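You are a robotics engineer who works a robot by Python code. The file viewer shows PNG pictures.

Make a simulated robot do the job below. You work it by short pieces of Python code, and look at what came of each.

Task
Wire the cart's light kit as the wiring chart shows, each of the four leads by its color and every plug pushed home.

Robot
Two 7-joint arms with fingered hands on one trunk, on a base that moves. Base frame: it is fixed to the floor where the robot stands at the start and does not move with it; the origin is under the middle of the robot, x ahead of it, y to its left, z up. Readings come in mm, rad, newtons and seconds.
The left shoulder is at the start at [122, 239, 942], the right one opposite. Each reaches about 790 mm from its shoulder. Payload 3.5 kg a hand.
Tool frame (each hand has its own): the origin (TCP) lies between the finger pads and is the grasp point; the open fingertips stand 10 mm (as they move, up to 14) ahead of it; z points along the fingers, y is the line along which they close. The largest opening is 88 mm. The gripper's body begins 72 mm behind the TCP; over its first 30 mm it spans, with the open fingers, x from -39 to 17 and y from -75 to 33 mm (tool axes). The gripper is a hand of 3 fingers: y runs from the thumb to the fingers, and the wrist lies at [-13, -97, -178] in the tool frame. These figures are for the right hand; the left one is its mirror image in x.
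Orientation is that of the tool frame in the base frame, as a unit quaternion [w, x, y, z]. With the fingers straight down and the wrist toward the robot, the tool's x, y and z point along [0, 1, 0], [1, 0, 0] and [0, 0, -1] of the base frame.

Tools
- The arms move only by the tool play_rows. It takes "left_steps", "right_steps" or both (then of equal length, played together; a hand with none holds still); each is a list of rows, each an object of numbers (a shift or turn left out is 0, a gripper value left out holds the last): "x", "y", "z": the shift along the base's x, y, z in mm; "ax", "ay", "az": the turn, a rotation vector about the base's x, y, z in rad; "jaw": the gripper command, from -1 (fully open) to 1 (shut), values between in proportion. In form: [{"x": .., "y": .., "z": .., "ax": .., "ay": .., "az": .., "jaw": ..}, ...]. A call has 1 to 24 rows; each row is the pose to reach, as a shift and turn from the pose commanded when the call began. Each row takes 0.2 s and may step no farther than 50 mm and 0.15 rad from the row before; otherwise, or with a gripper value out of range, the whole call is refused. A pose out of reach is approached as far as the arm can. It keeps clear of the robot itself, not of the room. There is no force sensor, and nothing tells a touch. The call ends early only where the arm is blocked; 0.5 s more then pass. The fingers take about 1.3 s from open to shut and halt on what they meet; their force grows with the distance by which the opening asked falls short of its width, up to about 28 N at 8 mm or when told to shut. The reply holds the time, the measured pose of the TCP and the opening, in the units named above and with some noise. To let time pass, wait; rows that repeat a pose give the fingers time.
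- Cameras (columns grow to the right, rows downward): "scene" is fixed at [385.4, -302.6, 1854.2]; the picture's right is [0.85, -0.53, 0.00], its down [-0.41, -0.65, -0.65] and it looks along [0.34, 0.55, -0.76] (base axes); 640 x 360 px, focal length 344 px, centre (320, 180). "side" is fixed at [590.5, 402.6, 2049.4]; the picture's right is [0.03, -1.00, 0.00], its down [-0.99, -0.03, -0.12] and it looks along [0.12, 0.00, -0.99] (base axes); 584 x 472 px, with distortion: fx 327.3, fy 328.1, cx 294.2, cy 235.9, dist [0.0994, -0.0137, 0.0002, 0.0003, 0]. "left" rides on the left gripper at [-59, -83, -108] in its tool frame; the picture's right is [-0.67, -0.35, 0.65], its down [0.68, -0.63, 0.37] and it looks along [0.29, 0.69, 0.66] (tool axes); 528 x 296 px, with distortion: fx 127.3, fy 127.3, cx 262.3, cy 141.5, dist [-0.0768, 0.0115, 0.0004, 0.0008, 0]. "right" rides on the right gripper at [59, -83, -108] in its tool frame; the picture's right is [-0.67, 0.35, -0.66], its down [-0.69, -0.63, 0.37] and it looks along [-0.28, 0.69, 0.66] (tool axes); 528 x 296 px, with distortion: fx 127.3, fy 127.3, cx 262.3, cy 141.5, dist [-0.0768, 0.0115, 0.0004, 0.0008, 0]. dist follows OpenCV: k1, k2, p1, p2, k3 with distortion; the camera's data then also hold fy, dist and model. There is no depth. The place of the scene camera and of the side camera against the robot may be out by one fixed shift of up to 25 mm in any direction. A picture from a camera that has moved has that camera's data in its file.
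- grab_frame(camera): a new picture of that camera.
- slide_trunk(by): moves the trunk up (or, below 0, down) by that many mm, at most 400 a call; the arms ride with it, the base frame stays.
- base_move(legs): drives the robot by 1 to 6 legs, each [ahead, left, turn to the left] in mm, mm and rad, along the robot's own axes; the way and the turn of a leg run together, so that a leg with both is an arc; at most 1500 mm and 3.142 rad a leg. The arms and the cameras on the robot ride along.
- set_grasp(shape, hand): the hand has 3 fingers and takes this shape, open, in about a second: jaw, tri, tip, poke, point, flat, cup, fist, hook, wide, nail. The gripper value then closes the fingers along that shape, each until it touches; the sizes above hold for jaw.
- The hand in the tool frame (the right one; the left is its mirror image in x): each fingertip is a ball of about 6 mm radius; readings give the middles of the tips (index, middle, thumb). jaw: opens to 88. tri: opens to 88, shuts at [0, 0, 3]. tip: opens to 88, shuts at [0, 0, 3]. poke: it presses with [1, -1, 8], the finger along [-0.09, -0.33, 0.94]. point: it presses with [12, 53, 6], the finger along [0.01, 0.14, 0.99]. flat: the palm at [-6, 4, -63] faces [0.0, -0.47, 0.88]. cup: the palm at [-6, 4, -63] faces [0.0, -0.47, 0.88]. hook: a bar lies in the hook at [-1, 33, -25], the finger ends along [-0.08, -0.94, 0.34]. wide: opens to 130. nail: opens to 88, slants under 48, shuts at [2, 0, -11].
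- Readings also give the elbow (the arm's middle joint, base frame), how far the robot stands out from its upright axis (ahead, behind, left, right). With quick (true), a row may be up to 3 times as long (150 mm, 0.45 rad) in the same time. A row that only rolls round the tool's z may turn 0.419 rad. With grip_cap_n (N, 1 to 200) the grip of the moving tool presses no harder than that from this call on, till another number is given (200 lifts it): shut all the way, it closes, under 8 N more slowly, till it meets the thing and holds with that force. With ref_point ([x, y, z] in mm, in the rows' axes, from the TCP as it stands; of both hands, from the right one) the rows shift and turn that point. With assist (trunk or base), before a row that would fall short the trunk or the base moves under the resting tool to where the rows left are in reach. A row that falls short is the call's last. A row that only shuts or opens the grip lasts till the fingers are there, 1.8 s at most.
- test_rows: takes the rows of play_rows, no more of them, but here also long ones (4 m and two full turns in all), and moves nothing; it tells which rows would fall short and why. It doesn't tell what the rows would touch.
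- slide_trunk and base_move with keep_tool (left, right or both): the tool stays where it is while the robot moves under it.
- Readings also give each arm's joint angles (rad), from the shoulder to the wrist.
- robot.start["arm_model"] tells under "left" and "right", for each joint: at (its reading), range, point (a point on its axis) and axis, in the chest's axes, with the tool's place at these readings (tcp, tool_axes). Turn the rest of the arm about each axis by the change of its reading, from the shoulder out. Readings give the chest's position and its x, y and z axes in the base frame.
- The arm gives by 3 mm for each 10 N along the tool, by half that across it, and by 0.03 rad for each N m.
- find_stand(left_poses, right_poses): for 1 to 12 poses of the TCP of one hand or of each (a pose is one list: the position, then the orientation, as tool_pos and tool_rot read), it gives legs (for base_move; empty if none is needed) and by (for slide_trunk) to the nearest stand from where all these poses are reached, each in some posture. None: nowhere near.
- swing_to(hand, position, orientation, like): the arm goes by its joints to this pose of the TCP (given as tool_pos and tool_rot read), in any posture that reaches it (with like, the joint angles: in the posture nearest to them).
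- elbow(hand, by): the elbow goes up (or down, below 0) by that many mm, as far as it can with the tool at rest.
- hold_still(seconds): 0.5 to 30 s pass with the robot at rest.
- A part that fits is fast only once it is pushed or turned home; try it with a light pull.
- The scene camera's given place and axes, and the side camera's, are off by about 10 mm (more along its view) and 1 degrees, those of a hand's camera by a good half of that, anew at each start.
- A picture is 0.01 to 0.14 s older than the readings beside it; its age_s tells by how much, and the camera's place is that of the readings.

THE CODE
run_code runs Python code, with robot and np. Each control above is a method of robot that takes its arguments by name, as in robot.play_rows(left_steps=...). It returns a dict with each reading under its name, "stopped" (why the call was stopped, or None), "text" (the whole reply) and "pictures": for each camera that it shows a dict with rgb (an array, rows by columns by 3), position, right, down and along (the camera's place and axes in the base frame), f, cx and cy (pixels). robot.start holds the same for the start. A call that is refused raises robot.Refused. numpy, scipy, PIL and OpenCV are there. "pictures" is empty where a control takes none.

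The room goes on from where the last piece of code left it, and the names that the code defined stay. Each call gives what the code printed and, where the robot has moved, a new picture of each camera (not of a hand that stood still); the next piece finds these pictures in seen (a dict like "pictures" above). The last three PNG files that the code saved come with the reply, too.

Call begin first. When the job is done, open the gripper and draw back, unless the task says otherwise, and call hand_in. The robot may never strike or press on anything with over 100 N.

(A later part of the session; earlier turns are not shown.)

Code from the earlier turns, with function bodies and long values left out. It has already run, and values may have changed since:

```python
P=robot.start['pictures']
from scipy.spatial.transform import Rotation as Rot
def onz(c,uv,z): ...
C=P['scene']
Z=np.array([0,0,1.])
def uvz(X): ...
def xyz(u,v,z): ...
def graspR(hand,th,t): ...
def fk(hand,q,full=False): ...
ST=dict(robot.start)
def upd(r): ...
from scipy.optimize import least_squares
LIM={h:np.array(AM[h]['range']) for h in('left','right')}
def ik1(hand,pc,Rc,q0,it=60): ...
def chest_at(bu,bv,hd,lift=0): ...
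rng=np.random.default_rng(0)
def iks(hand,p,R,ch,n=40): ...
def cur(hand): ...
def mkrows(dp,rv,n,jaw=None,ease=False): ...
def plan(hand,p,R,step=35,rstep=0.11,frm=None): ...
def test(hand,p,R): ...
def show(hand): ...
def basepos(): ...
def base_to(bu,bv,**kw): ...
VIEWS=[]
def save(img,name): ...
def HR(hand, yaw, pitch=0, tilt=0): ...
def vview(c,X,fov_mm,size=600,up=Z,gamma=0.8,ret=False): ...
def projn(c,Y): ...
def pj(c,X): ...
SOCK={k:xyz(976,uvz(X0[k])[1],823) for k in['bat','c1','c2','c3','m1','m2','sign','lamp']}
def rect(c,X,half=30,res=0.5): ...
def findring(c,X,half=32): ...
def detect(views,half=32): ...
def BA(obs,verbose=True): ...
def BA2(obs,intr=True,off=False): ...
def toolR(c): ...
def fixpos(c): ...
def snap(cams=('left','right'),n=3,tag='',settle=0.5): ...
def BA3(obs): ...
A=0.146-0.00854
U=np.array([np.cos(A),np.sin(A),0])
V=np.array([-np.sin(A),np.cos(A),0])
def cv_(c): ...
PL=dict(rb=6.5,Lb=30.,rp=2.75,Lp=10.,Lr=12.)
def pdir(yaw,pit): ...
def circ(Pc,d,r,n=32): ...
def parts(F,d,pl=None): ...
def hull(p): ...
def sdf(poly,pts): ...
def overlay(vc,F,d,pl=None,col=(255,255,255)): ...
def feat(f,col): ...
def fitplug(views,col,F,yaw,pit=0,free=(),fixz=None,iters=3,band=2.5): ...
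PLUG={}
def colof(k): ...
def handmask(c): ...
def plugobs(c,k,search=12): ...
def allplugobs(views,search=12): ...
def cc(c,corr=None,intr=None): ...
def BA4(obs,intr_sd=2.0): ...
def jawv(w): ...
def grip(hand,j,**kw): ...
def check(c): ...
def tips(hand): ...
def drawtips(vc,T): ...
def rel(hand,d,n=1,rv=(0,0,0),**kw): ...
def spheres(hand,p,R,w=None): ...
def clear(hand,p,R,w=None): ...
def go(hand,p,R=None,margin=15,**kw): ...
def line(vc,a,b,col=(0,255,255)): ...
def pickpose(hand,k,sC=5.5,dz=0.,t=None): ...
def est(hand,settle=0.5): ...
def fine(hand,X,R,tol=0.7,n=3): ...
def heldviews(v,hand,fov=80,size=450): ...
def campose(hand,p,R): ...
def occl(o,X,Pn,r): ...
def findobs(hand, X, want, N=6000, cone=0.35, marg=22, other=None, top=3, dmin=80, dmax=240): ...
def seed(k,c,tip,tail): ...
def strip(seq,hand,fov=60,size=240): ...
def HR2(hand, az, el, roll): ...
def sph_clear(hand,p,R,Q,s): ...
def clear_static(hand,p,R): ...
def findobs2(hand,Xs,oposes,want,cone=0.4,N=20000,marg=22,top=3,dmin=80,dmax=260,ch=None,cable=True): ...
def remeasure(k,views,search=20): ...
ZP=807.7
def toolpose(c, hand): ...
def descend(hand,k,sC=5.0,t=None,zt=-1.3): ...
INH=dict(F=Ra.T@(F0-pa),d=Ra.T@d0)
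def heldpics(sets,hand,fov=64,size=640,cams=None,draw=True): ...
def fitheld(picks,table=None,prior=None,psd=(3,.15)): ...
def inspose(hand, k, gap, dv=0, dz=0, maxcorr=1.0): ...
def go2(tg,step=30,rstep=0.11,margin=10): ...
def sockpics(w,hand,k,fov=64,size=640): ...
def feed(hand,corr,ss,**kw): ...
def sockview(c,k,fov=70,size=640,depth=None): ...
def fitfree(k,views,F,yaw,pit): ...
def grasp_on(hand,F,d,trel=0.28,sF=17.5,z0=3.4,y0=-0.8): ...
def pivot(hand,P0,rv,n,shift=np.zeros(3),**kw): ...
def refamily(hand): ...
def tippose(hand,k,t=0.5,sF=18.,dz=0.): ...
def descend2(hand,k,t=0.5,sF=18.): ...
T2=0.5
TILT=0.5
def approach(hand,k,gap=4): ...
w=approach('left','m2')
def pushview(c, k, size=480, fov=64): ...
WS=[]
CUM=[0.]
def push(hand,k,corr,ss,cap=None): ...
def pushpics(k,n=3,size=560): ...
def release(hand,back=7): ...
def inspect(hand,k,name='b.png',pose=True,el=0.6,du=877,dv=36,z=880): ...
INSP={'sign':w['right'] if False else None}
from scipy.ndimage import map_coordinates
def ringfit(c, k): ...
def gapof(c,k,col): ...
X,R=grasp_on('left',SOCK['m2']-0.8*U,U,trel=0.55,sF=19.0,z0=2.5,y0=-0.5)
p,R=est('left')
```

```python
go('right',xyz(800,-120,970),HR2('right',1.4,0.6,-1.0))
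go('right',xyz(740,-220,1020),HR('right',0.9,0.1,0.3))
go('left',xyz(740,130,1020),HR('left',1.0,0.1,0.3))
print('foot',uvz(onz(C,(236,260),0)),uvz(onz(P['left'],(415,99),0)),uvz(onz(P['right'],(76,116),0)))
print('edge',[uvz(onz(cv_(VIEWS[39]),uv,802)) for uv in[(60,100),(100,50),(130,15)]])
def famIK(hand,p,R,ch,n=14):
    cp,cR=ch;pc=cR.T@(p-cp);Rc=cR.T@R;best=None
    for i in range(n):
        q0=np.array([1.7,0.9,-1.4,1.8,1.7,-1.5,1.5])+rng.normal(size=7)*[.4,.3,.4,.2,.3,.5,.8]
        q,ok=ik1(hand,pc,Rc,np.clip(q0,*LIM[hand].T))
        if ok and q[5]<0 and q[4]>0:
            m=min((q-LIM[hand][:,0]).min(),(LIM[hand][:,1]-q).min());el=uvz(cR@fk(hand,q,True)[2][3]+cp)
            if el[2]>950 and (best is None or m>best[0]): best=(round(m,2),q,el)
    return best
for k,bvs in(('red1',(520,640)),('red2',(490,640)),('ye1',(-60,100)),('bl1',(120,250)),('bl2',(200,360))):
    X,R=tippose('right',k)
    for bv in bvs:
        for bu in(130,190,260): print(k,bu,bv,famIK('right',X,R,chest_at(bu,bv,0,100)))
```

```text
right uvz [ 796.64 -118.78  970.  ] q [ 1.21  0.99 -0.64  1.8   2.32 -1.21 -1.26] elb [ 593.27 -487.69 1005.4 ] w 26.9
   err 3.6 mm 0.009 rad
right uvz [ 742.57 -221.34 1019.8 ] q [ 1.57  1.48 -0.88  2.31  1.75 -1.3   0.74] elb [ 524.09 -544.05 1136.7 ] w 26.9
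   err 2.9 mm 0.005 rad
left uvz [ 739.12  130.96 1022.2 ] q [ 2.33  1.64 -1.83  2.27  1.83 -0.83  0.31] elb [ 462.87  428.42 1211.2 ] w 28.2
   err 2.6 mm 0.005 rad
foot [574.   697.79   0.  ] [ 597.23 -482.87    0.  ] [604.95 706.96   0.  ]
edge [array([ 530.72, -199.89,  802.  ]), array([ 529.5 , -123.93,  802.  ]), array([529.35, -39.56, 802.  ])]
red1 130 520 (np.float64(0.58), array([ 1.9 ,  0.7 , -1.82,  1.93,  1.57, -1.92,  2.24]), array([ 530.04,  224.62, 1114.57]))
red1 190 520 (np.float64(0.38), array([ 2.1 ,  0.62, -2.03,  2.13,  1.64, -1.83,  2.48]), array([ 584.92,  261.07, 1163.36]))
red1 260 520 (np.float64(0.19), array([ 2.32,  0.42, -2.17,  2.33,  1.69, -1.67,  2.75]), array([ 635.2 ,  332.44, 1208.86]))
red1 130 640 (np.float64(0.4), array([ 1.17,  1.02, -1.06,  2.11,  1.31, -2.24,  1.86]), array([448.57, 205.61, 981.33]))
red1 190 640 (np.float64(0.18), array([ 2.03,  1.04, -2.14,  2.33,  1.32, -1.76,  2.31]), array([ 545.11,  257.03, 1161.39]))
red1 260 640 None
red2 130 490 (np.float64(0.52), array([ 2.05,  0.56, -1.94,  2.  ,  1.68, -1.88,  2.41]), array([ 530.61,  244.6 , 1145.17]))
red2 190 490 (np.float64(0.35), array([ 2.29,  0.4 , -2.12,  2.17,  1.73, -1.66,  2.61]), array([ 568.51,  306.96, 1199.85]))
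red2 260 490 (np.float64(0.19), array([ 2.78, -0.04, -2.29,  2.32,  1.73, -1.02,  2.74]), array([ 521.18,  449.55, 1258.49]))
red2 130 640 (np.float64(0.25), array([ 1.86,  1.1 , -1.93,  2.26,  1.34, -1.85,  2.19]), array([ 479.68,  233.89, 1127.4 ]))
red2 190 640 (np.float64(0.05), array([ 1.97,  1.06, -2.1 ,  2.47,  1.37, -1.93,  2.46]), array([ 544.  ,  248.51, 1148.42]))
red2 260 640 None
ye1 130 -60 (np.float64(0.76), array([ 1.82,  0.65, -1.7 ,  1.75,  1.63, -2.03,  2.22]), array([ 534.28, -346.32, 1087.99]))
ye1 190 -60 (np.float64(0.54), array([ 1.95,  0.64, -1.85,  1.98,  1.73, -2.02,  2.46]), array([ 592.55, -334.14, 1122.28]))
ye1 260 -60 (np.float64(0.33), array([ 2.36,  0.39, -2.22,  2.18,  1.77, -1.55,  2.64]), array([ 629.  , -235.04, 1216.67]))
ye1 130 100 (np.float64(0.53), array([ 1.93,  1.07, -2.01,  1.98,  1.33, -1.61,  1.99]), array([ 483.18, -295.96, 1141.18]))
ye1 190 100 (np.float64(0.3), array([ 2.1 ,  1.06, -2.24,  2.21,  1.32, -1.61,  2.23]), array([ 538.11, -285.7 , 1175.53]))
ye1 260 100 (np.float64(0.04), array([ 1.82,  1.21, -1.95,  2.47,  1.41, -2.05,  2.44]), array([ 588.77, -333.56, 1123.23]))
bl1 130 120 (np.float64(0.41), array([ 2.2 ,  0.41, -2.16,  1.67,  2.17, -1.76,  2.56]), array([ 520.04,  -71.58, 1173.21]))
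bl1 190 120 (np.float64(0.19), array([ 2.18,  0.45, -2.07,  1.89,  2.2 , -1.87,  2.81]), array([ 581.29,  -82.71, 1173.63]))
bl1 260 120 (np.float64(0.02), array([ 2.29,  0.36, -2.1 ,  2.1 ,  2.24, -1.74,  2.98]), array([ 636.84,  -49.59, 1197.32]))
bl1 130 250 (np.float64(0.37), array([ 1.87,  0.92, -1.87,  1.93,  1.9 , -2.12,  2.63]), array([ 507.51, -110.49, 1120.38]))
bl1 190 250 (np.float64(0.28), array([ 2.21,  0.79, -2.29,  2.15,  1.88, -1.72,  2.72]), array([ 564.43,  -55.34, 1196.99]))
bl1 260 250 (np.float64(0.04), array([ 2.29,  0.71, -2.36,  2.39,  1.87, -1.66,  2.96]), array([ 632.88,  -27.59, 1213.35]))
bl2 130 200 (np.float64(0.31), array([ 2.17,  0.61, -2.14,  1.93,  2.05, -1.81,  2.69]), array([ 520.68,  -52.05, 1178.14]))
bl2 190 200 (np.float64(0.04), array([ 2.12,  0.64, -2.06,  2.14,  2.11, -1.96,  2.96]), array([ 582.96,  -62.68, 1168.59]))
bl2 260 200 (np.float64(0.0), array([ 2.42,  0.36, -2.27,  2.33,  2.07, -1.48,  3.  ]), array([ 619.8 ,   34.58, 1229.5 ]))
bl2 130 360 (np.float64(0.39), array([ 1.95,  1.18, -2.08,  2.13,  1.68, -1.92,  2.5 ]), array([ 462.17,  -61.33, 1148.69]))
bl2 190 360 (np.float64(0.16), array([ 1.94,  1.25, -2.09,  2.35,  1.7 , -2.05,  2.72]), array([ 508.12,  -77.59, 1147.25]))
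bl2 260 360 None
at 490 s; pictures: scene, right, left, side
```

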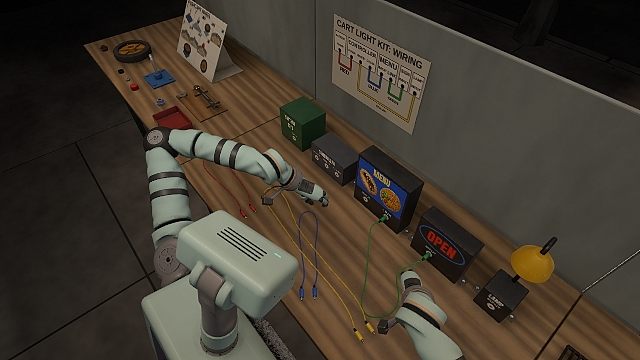

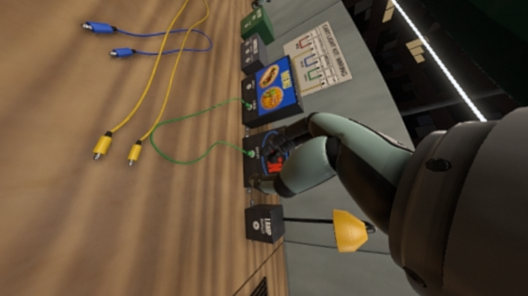

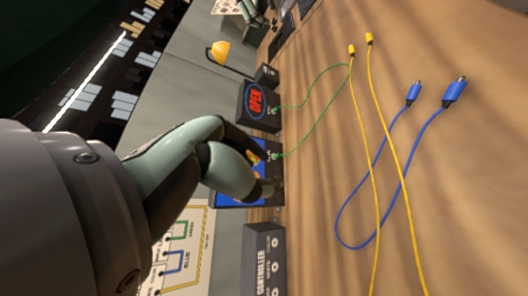

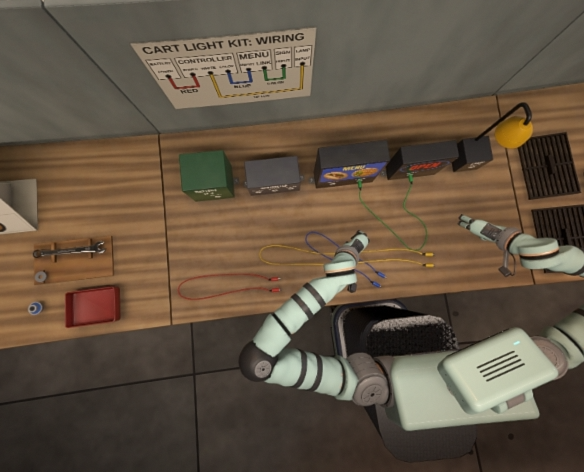

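```python
go('left',xyz(820,120,1000),HR2('left',1.3,0.5,-0.6))
base_to(135,-60);base_to(135,540)
upd(robot.set_grasp(shape='tip',hand='right'));grip('right',jawv(22))
X,R=tippose('right','red1');print(uvz(X))
go('right',xyz(660,400,920),HR('right',0.4,0,0.5));va=snap(('right',))
go('right',X+45*Z,R)
v=snap();save(remeasure('red1',[va['right'],v['right'],v['left']],25),'a.png');check(v['right']);check(v['left'])
```

```text
left uvz [822.61 118.6  998.  ] q [ 1.29  1.36 -0.86  1.67  2.88 -1.07 -1.39] elb [ 531.72  424.75 1072.3 ] w 28.2
   err 3.6 mm 0.003 rad
base [132.03 -62.18   0.01]
base [133.5  564.43   0.01]
right w 20.6 [[-0.4, 14.7, 3.7], [-6.4, -3.1, -39.5], [-0.1, -15.8, 2.0]]
[648.22 397.19 810.33]
right uvz [659.37 397.4  920.  ] q [ 1.66  1.13 -1.25  2.23  1.47 -1.92  1.55] elb [ 480.74  145.3  1103.2 ] w 20.9
   err 2.7 mm 0.004 rad
right uvz [648.68 400.39 854.8 ] q [ 1.7   0.93 -1.49  2.1   1.64 -2.23  2.2 ] elb [ 513.53  196.18 1088.4 ] w 20.9
   err 3.3 mm 0.006 rad
red1 2 views [648.07 390.53 807.68] yaw -1.575 e 0.15 moved [ 0.26 -1.17 -1.35] 0.015
   right bat px [ 0.09 -0.52] mm [0.   0.85 0.4 ]
   right c1 px [ 0.07 -0.34] mm [-0.    0.9   0.33]
   right c2 px [ 0.02 -0.29] mm [0.   0.9  0.19]
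   right c3 px [ 0.04 -0.28] mm [0.   1.02 0.27]
   right red1 px [ 0.21 -0.06] mm [-0.78  1.29  1.52] 0.94
   left bat px [0.07 0.11] mm [-0.    0.4  -0.16]
at 505 s; pictures: scene, right, left, side, a.png
```

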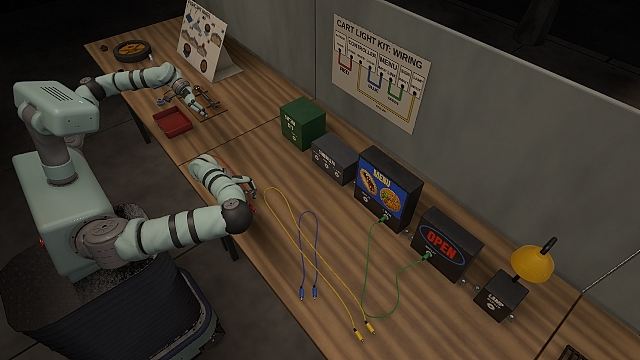

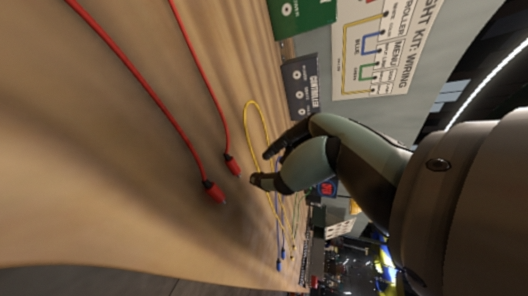

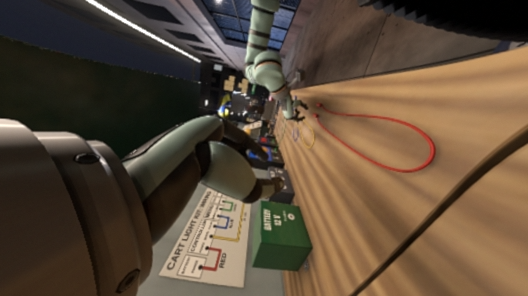

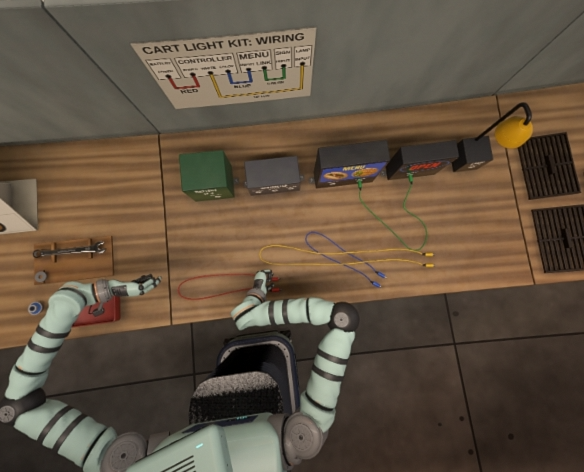

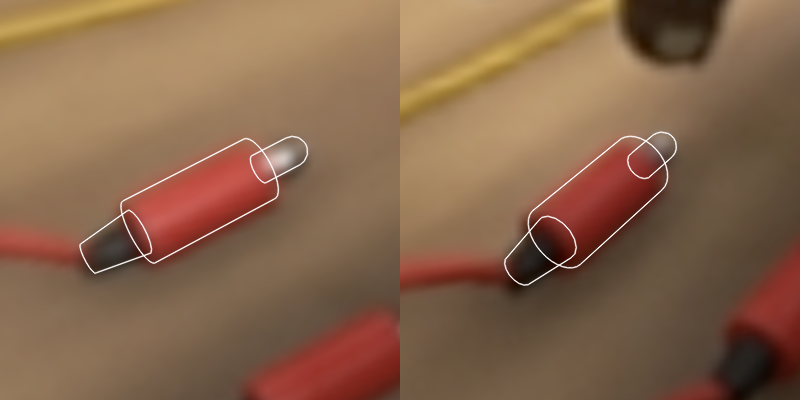

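```python
def sgn(hand): return 1 if hand=='left' else -1
def other(hand): return 'right' if hand=='left' else 'left'
go('left',xyz(766,505,965),HR2('left',1.33,0.12,-0.9))
X,R=descend2('right','red1')
grip('right',1.0,grip_cap_n=4);w0=snap(('right',));print(ST['time'],ST['right_grip_width'],ST['right_fingertips'])
rel('right',15*Z,3);w1=snap(('right',));print(ST['time'],ST['right_grip_width'],ST['right_fingertips'])
save(heldpics([w0,w1],'right',size=560),'a.png')
```

```text
left uvz [765.21 504.2  963.4 ] q [ 1.23  0.51 -0.62  1.31  2.41 -0.9  -1.79] elb [498.14 874.59 937.7 ] w 28.2
   err 2.0 mm 0.005 rad
fine 2 [-0.57 -0.25  1.64] [-0.8  -1.38  1.13]
at [ 0.14 -1.34  0.66] [807.97 848.43 808.67]
right w 8.0 [[-0.3, 12.8, 4.0], [-7.3, -2.6, -39.0], [0.2, -11.4, 2.7]]
514.5 7.4 [[1.7, 9.3, 3.7], [-6.6, -3.1, -41.7], [0.1, -12.5, 2.2]]
516.2 5.1 [[-0.4, 8.9, 3.5], [-6.9, -3.4, -44.5], [0.3, -11.9, 2.1]]
at 516 s; pictures: scene, right, left, side, a.png
```

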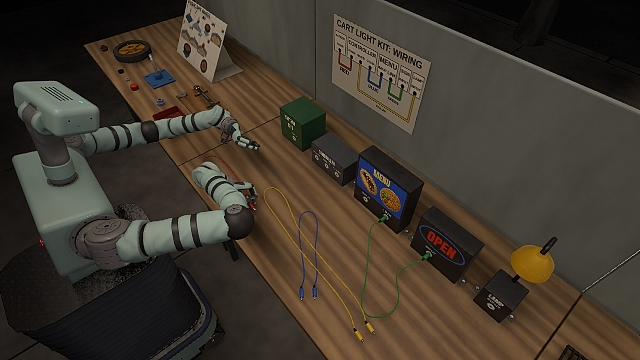

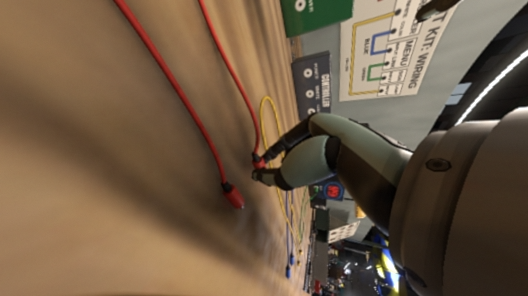

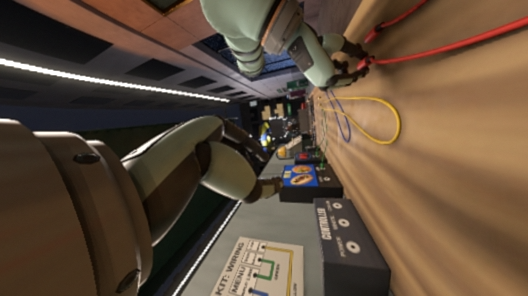

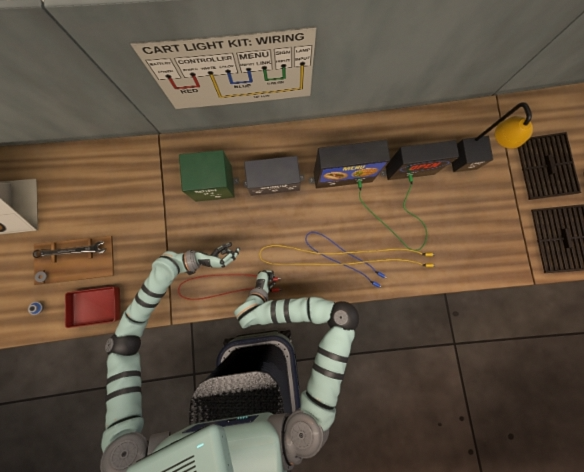

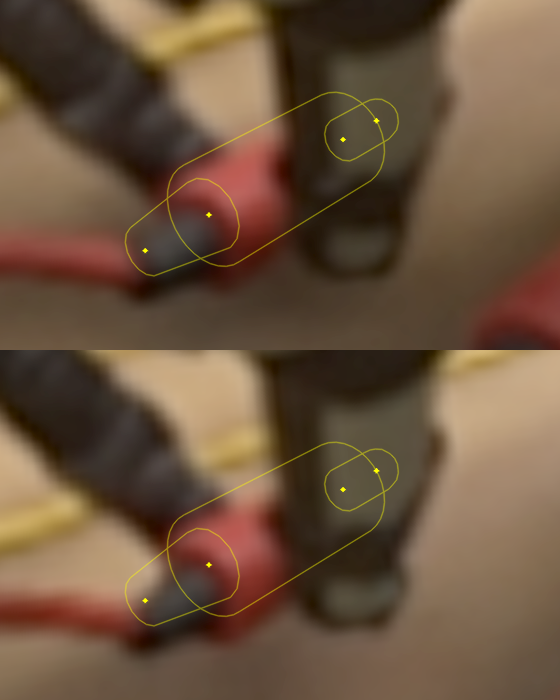

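```python
go('right',xyz(675,405,838),graspR('right',A-0.8,T2),step=20,rstep=.12,margin=2,quiet=True)
go('right',xyz(703,447,848),graspR('right',A,T2),step=20,rstep=.12,margin=10)
base_to(260,640)
def measure2(hand,sv):
    s=sgn(hand);X=xyz(830,sv+s*41,848)
    if np.linalg.norm(cur(hand)[0]-X)>12: go(hand,X,graspR(hand,A,T2),step=22,margin=8,quiet=True)
    va=snap()
    go(hand,xyz(795,sv+s*11,855),graspR(hand,A-s*0.5,T2),step=22,rstep=.12,margin=8,quiet=True)
    vb=snap();print(ST['time'],ST[hand+'_grip_width'],ST[hand+'_fingertips']);show(hand);show(other(hand))
    save(heldpics([va,vb],hand,cams=(hand,other(hand))),'a.png');return va,vb
va,vb=measure2('right',564)
```

```text
right uvz [705.31 447.78 846.9 ] q [ 1.63  1.21 -1.52  1.9   1.65 -0.56 -0.48] elb [ 464.5   127.86 1098.6 ] w 5.3
   err 2.7 mm 0.009 rad
base [258.64 639.29   0.01]
524.2 5.3 [[-0.4, 8.9, 3.5], [-6.9, -3.4, -44.5], [-0.2, -11.4, 2.9]]
right uvz [793.27 553.82 855.3 ] q [ 1.5   1.13 -1.29  1.8   2.29 -0.88 -1.27] elb [ 593.47  210.67 1067.1 ] w 5.3
left uvz [889.04 580.55 962.4 ] q [ 1.23  0.51 -0.62  1.31  2.41 -0.9  -1.79] elb [621.05 948.65 937.4 ] w 28.2
at 524 s; pictures: scene, right, left, side, a.png
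```

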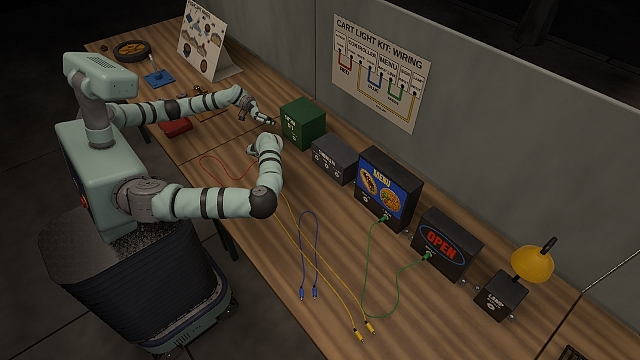

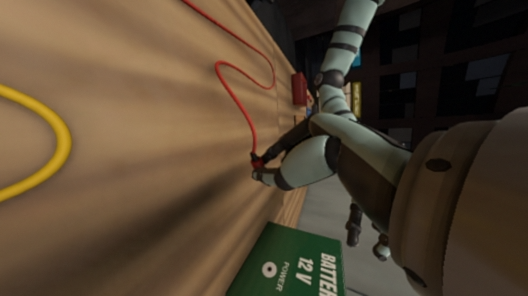

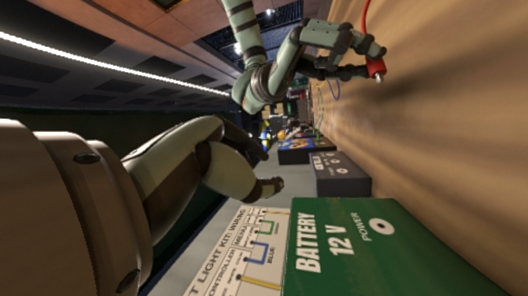

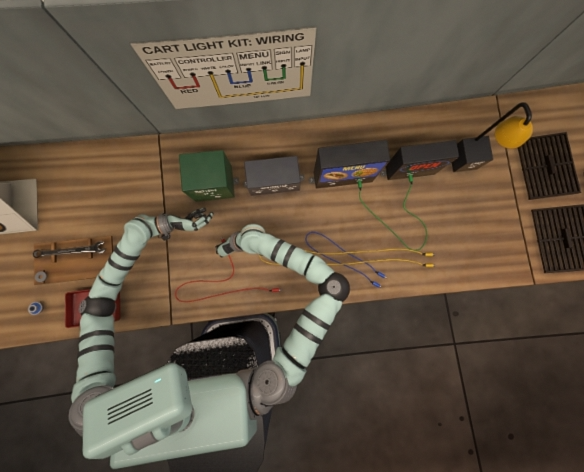

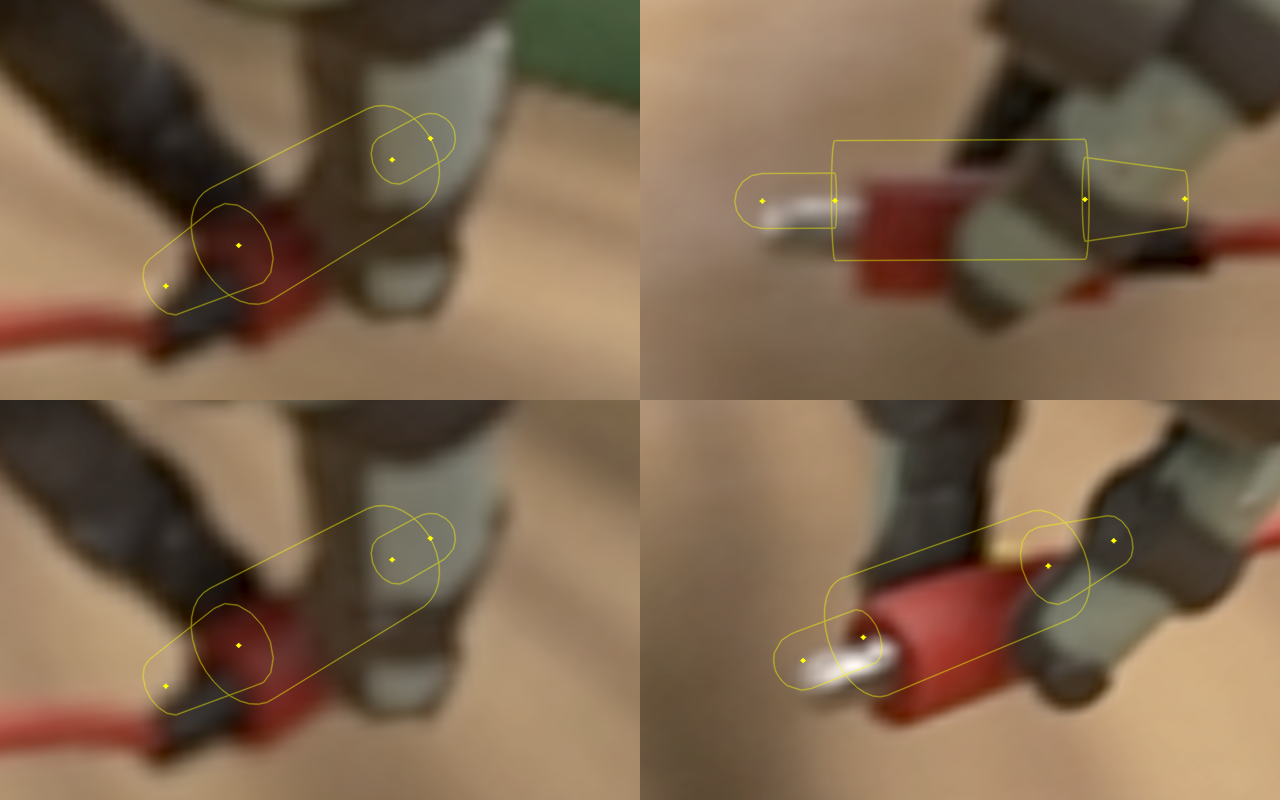

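```python
def setdown(hand,k,u,v,extra=3.):
    R=graspR(hand,A,T2);go(hand,xyz(u,v,826),R,step=22,rstep=.12,margin=2,quiet=True);p,_=est(hand)
    rel(hand,(810.3+extra-p[2])*Z,3);p,R=est(hand,0);F=p+R@INH['F'];grip(hand,jawv(22))
    PLUG[k]['C']=PLUG[k]['C2']=F-12.5*U;PLUG[k]['C'][2]=ZP;PLUG[k]['yaw']=A
    rel(hand,45*Z+10*U+sgn(hand)*15*V,3);v=snap();return remeasure(k,[v[hand],v[other(hand)]])
save(setdown('right','red1',835,525),'a.png')
def descend2(hand,k,t=0.5,sF=18.5,press=1.5):
    X,R=tippose(hand,k,t,sF)
    go(hand,X+12*Z,R,step=20,margin=2,quiet=True);p,_=fine(hand,X+12*Z,R,n=2)
    rel(hand,X+3.5*Z-p,2);p,_=est(hand)
    rel(hand,X-p-0.3*Z,2);p,_=est(hand);print('at',uvz(p-X))
    rel(hand,-press*Z,1);p,_=est(hand);print('pressed',uvz(p-X),np.array([uvz(t)[2] for t in tips(hand)]))
    return X,R
X,R=descend2('right','red1');w0=snap(settle=0)
grip('right',1.0,grip_cap_n=4);w1=snap();print(ST['time'],ST['right_grip_width'],ST['right_fingertips'],uvz(toolpose(w1,'right')[0]-X))
rel('right',36*Z,5,grip_cap_n=3);va=snap();print(ST['time'],ST['right_grip_width'],ST['right_fingertips'])
save(heldpics([w0,w1,va],'right',cams=('right','left')),'b.png')
```

```text
right w 21.4 [[0.0, 17.6, 2.7], [-6.9, -3.2, -41.3], [0.0, -17.6, 3.0]]
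red1 2 views [839.97 523.36 806.62] yaw 0.226 e 0.20 moved [-3.07  0.28 -1.08] 0.226
fine 2 [-0.43  0.43  0.44] [-3.41 -1.49 -0.44]
at [-1.46  0.43  0.59]
pressed [-1.53  1.17  0.62] [808.7  849.86 809.69]
right w 7.7 [[0.5, 12.9, 4.8], [-7.2, -3.5, -40.3], [-0.2, -12.3, 2.5]]
538.1 4.3 [[0.0, 11.4, 4.1], [-6.9, -3.2, -42.0], [0.6, -9.6, 2.8]] [-0.79  1.67 -0.02]
540.1 0.2 [[0.2, 8.4, 5.0], [-6.8, -3.0, -45.6], [0.0, -10.7, 2.7]]
at 540 s; pictures: scene, right, side, a.png, b.png
```

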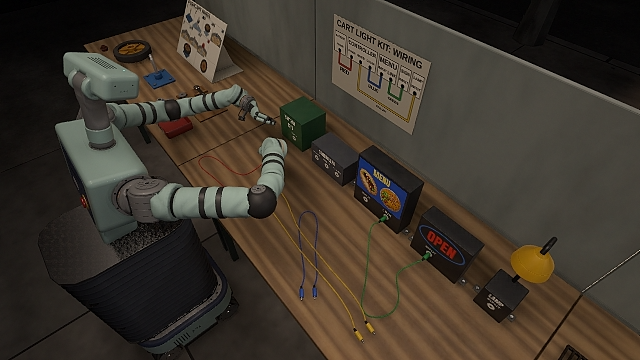

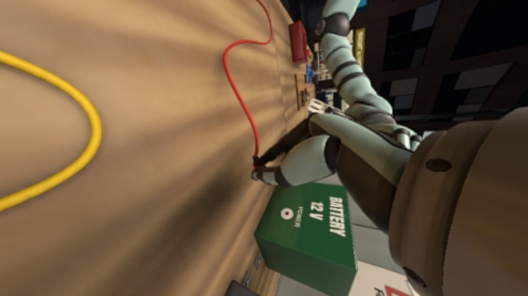

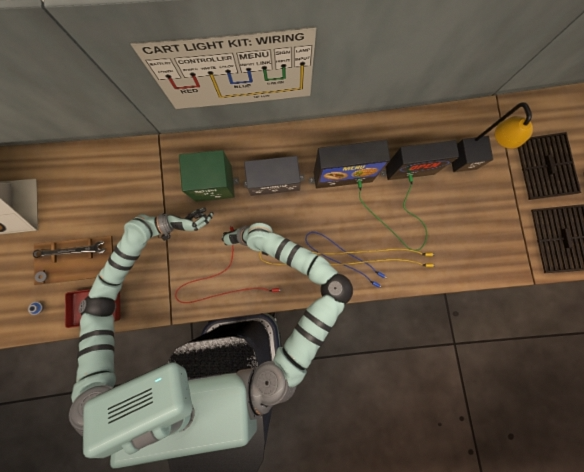

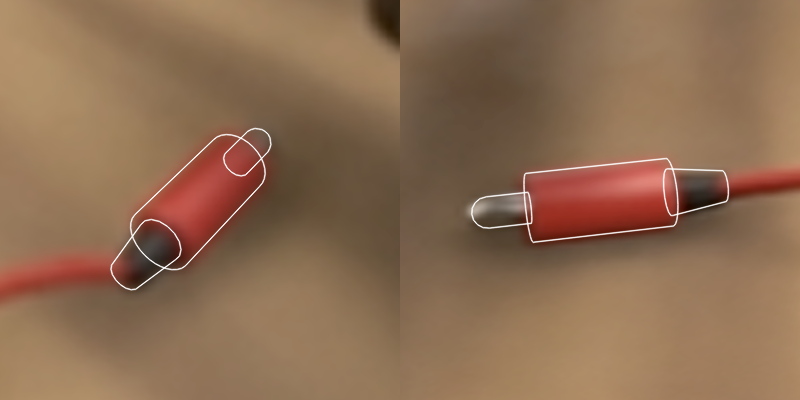

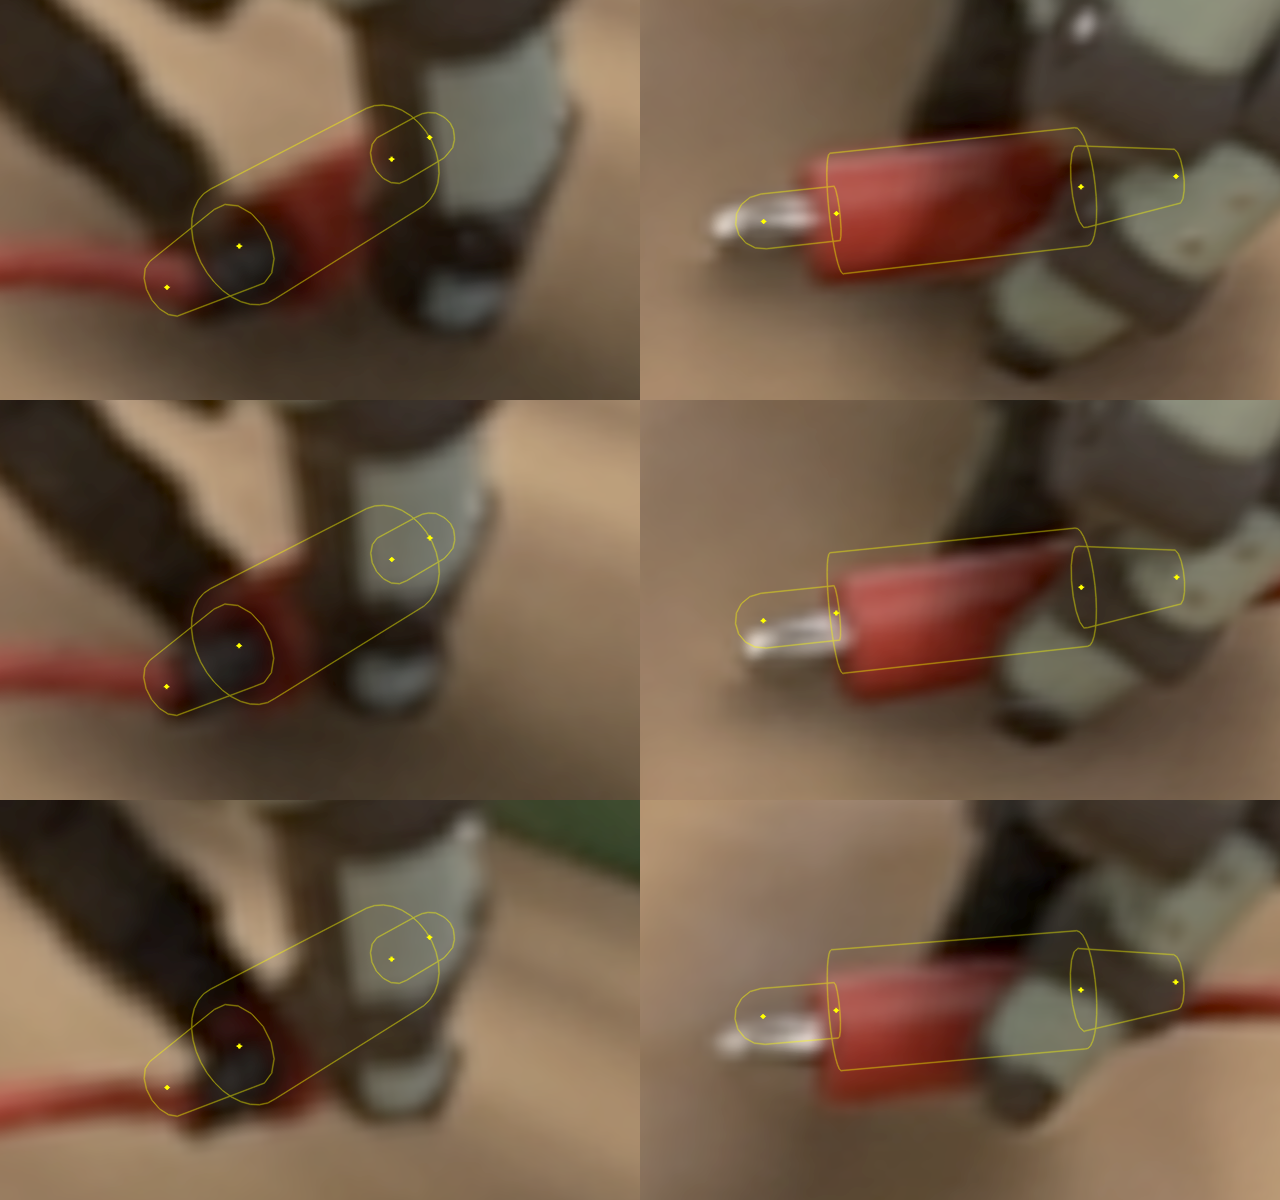

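```python
p,R=est('right',0);rel('right',(813-p[2])*Z,4);grip('right',jawv(22));rel('right',45*Z+10*U-15*V,3)
v=snap();save(remeasure('red1',[v['right'],v['left']]),'a.png')
T2=0.38
def descend2(hand,k,t=None,sF=17.5,press=0.8):
    X,R=tippose(hand,k,T2 if t is None else t,sF)
    go(hand,X+10*Z,R,step=20,margin=2,quiet=True);p,_=fine(hand,X+10*Z,R,n=1)
    rel(hand,X+4*Z-p,2);p,_=fine(hand,X+4*Z,R,n=2,tol=.6)
    e=X-p;e[:2]*=.5;rel(hand,e-press*Z,2);p,_=est(hand);print('at',uvz(p-X),np.array([uvz(t)[2] for t in tips(hand)]))
    return X,R
X,R=descend2('right','red1');w0=snap(settle=0)
grip('right',1.0,grip_cap_n=2);w1=snap();print(ST['time'],ST['right_grip_width'],ST['right_fingertips'],uvz(toolpose(w1,'right')[0]-X))
rel('right',36*Z,5,grip_cap_n=3);va=snap();print(ST['time'],ST['right_grip_width'],ST['right_fingertips'])
save(heldpics([w0,w1,va],'right',cams=('right','left')),'b.png')
```

```text
right w 20.0 [[0.3, 17.9, 3.7], [-8.1, -2.7, -41.3], [0.2, -17.7, 2.7]]
red1 2 views [839.85 522.59 807.1 ] yaw 0.292 e 0.18 moved [-0.12 -0.77  0.48] 0.067
fine 1 [0.69 0.8  0.14] [-0.91  3.    0.56]
fine 1 [ 0.3   0.05 -0.48] [-0.34  3.72  1.08]
at [-1.4   0.34 -0.22] [806.81 849.93 807.24]
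right w 7.0 [[0.3, 12.2, 4.9], [-8.1, -3.7, -40.0], [-0.1, -10.8, 3.9]]
551.7 4.4 [[-0.5, 11.3, 4.1], [-8.3, -3.2, -40.8], [-0.1, -10.8, 3.9]] [-0.83  1.08  1.31]
553.6 7.4 [[-0.6, 10.0, 3.6], [-8.3, -3.6, -43.4], [-0.3, -10.9, 1.8]]
at 554 s; pictures: scene, right, side, a.png, b.png
```

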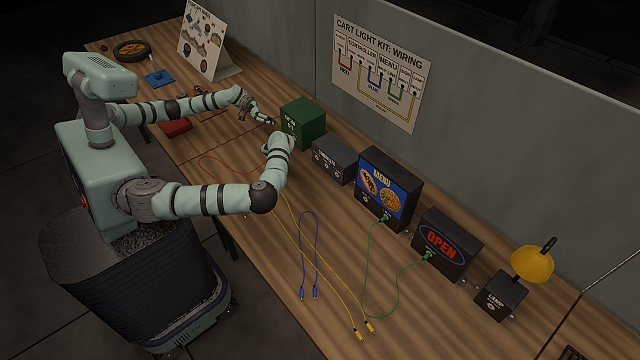

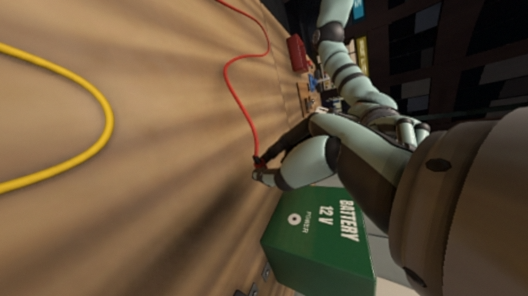

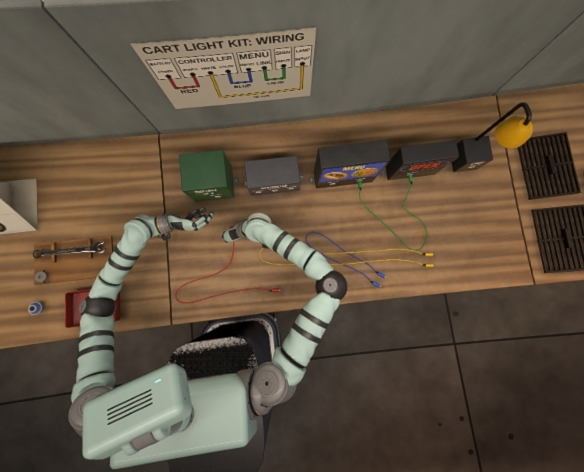

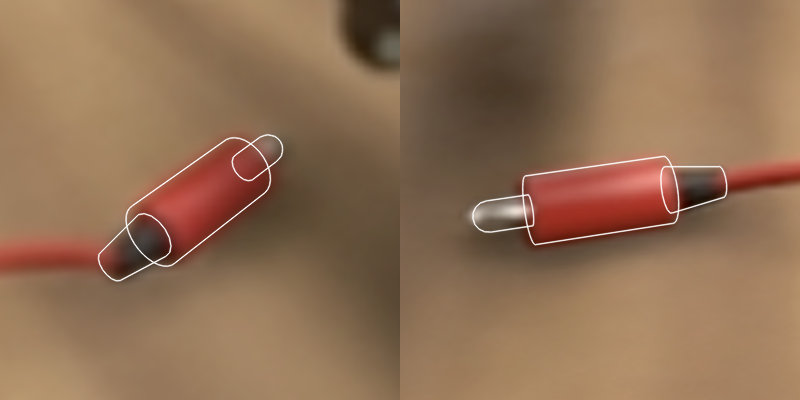

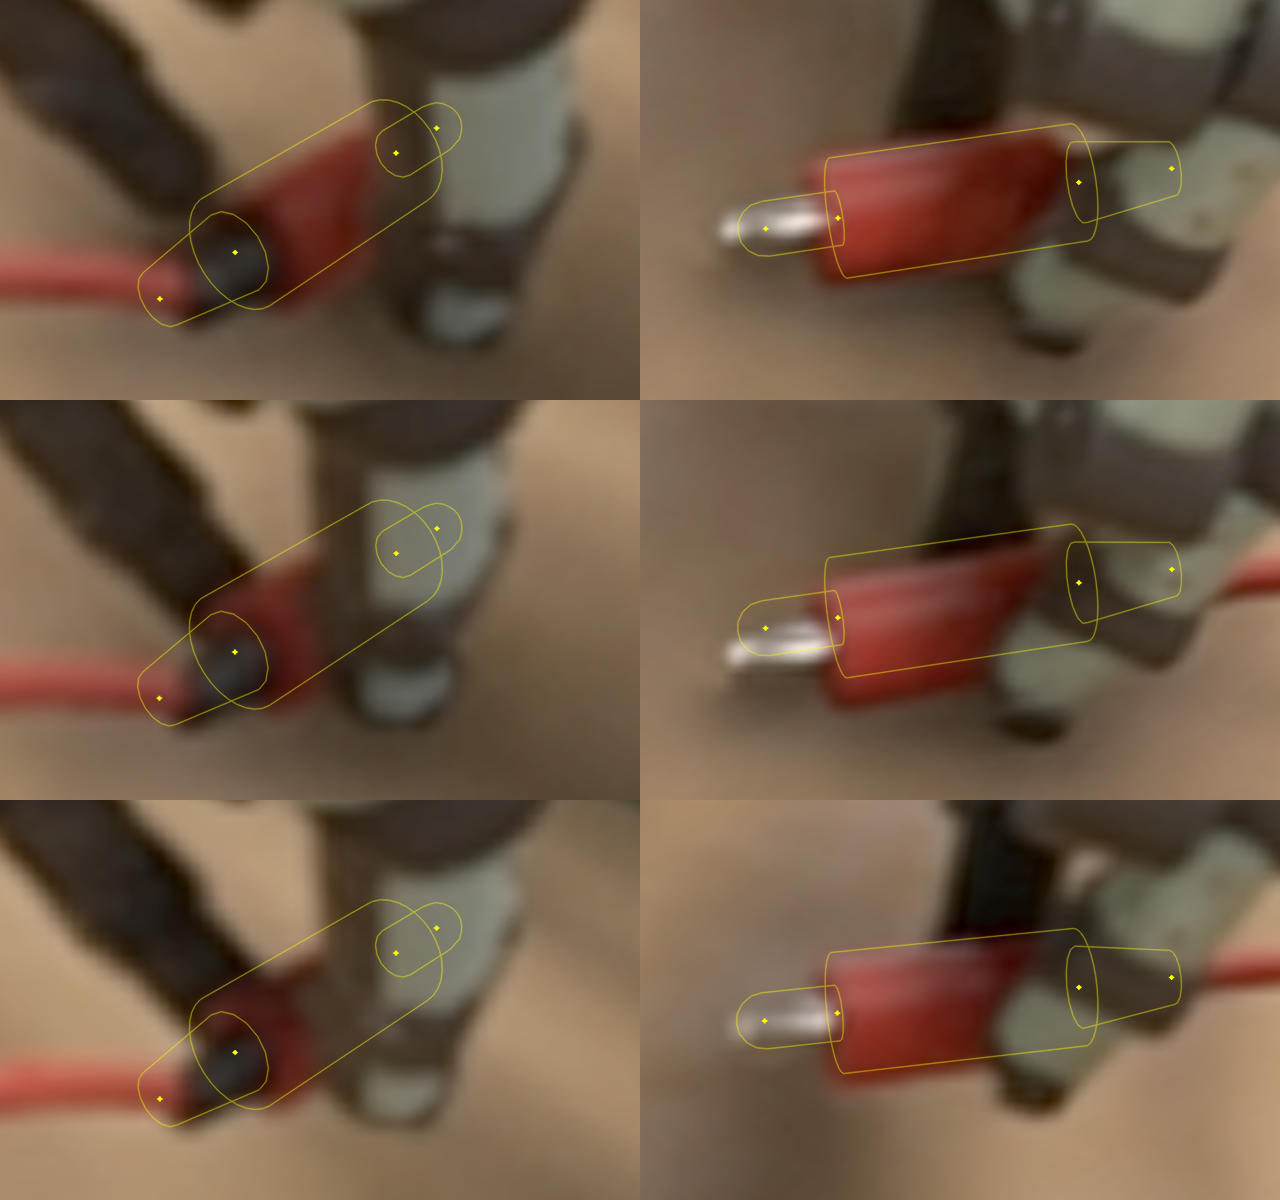

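```python
go('right',xyz(797,553,855),graspR('right',A+0.55,T2),step=22,rstep=.12,margin=8,quiet=True)
vb=snap();print(ST['time'],ST['right_grip_width'])
save(heldpics([va,vb],'right',cams=('right','left')),'a.png')
```

```text
555.2 7.8
at 555 s; pictures: scene, right, side, a.png
```

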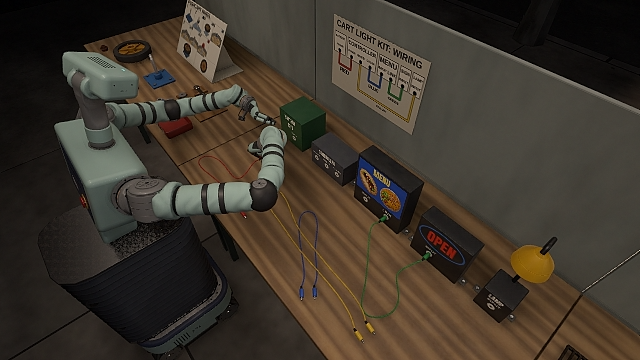

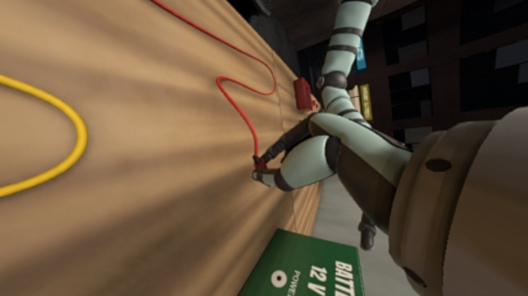

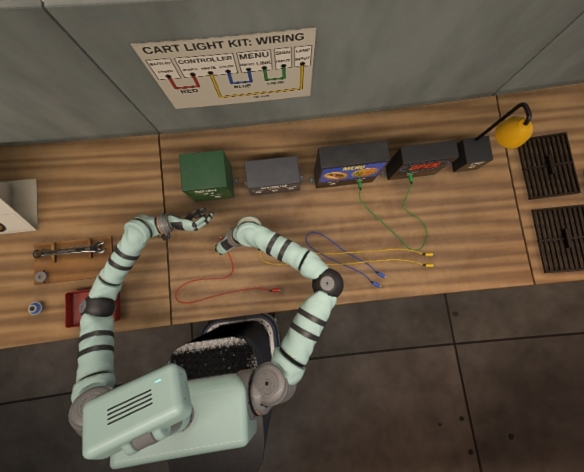

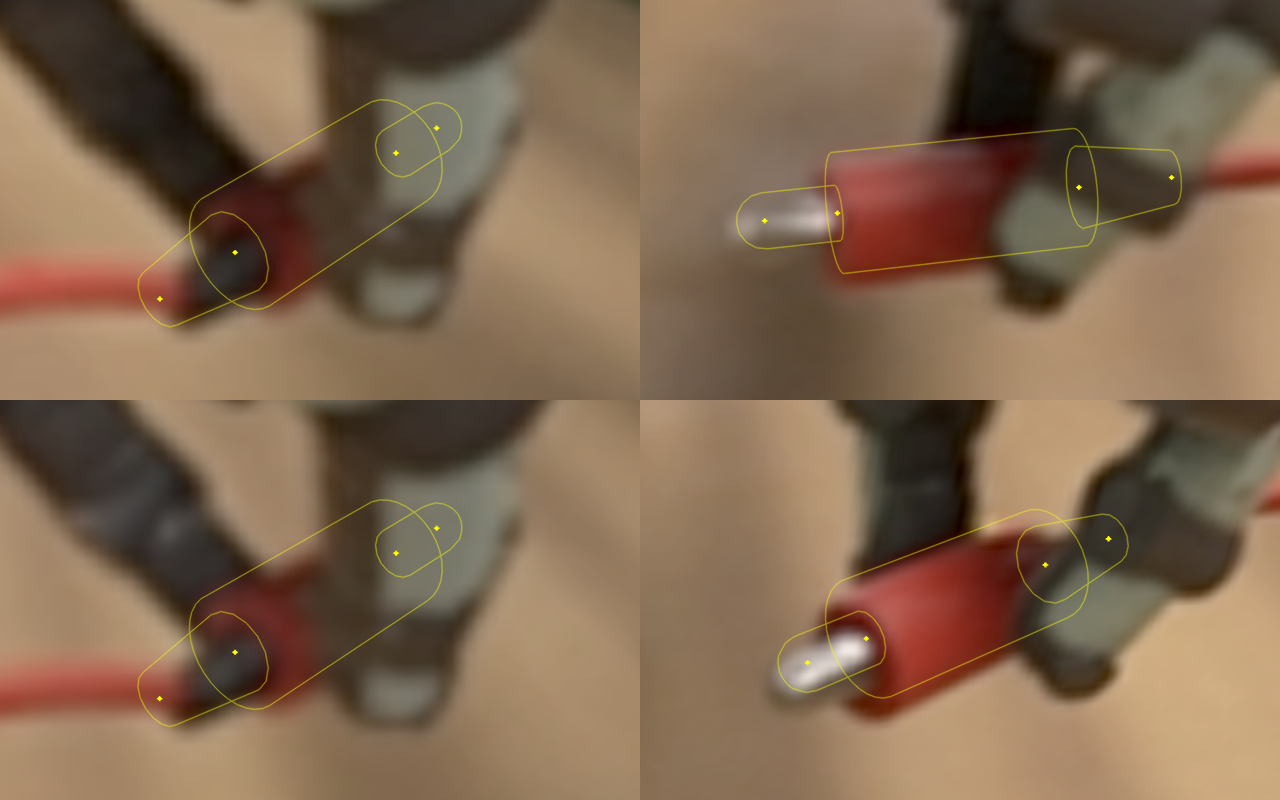

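```python
def fit4(hand,a,b):
    # a: side view (own end, own rear, tip, root, end or None); b: front view (own end, own rear, tip, root); coordinates in the joined picture
    o=other(hand);pk=[]
    for i,q in enumerate((a,b)):
        sh=np.array([0,400*i]);so=np.array([640,400*i])
        pk+=[((i,hand),'end',q[0]-sh,.9),((i,hand),'rear',q[1]-sh,.9),((i,o),'tip',q[2]-so,.5),((i,o),'root',q[3]-so,.6)]
        if len(q)>4: pk.append(((i,o),'end',q[4]-so,.9))
    fitheld(pk)
fit4('right',[(178,303),(250,254),(754,230),(828,221),(1165,182)],[(178,705),(252,655),(797,682),(858,657)])
def tosocket(hand,k,obs=None):
    global TILT
    TILT=T2;s=sgn(hand);sv=uvz(SOCK[k])[1];o=other(hand)
    Xi,Ri=inspose(hand,k,25);print(uvz(Xi),Rot.from_matrix(Ri@graspR(hand,A,TILT).T).as_rotvec())
    go2({hand:(xyz(835,sv+s*26,852),Ri),o:obs or (xyz(858,sv-s*84,950),HR2(o,1.6,0.25,-1.45))})
    w=approach(hand,k);save(sockpics(w,hand,k),'a.png');CUM[0]=0
tosocket('right','bat')
```

```text
F [-15.73  -0.56  10.61] d [-0.922, 0.021, 0.386] sd [0.45 0.7  0.32 0.02 0.02] res [-0.2   0.04 -0.14  0.36 -0.01  0.7  -0.28  0.49 -0.84 -0.22 -0.22 -0.19 -0.37  0.24  0.22 -0.67 -0.32 -0.77 -0.17 -0.09  0.51 -0.11 -0.14]
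[916.9  565.36 848.97] [ 0.   -0.02 -0.02]
left uvz [858.1  650.25 951.5 ] q [ 1.21  0.6  -0.52  1.27  2.6  -1.52 -2.13] elb [618.73 976.43 945.2 ] w 28.2
right uvz [834.63 539.02 851.6 ] q [ 1.72  1.13 -1.58  1.81  1.85 -0.6  -0.53] elb [ 605.46  225.87 1110.  ] w 7.8
right uvz [919.81 565.8  848.2 ] q [ 1.68  0.87 -1.46  1.33  2.14 -0.78 -0.82] elb [ 642.27  286.19 1075.3 ] w 7.8
   err 0.9 mm 0.012 rad
560.3 7.8
right uvz [937.89 566.63 849.4 ] q [ 1.66  0.82 -1.42  1.23  2.18 -0.83 -0.89] elb [ 647.59  298.38 1067.8 ] w 7.8
tip-socket [-3.97  0.6   0.8 ] dir [ 1. -0. -0.]
at 560 s; pictures: scene, right, left, side, a.png
```

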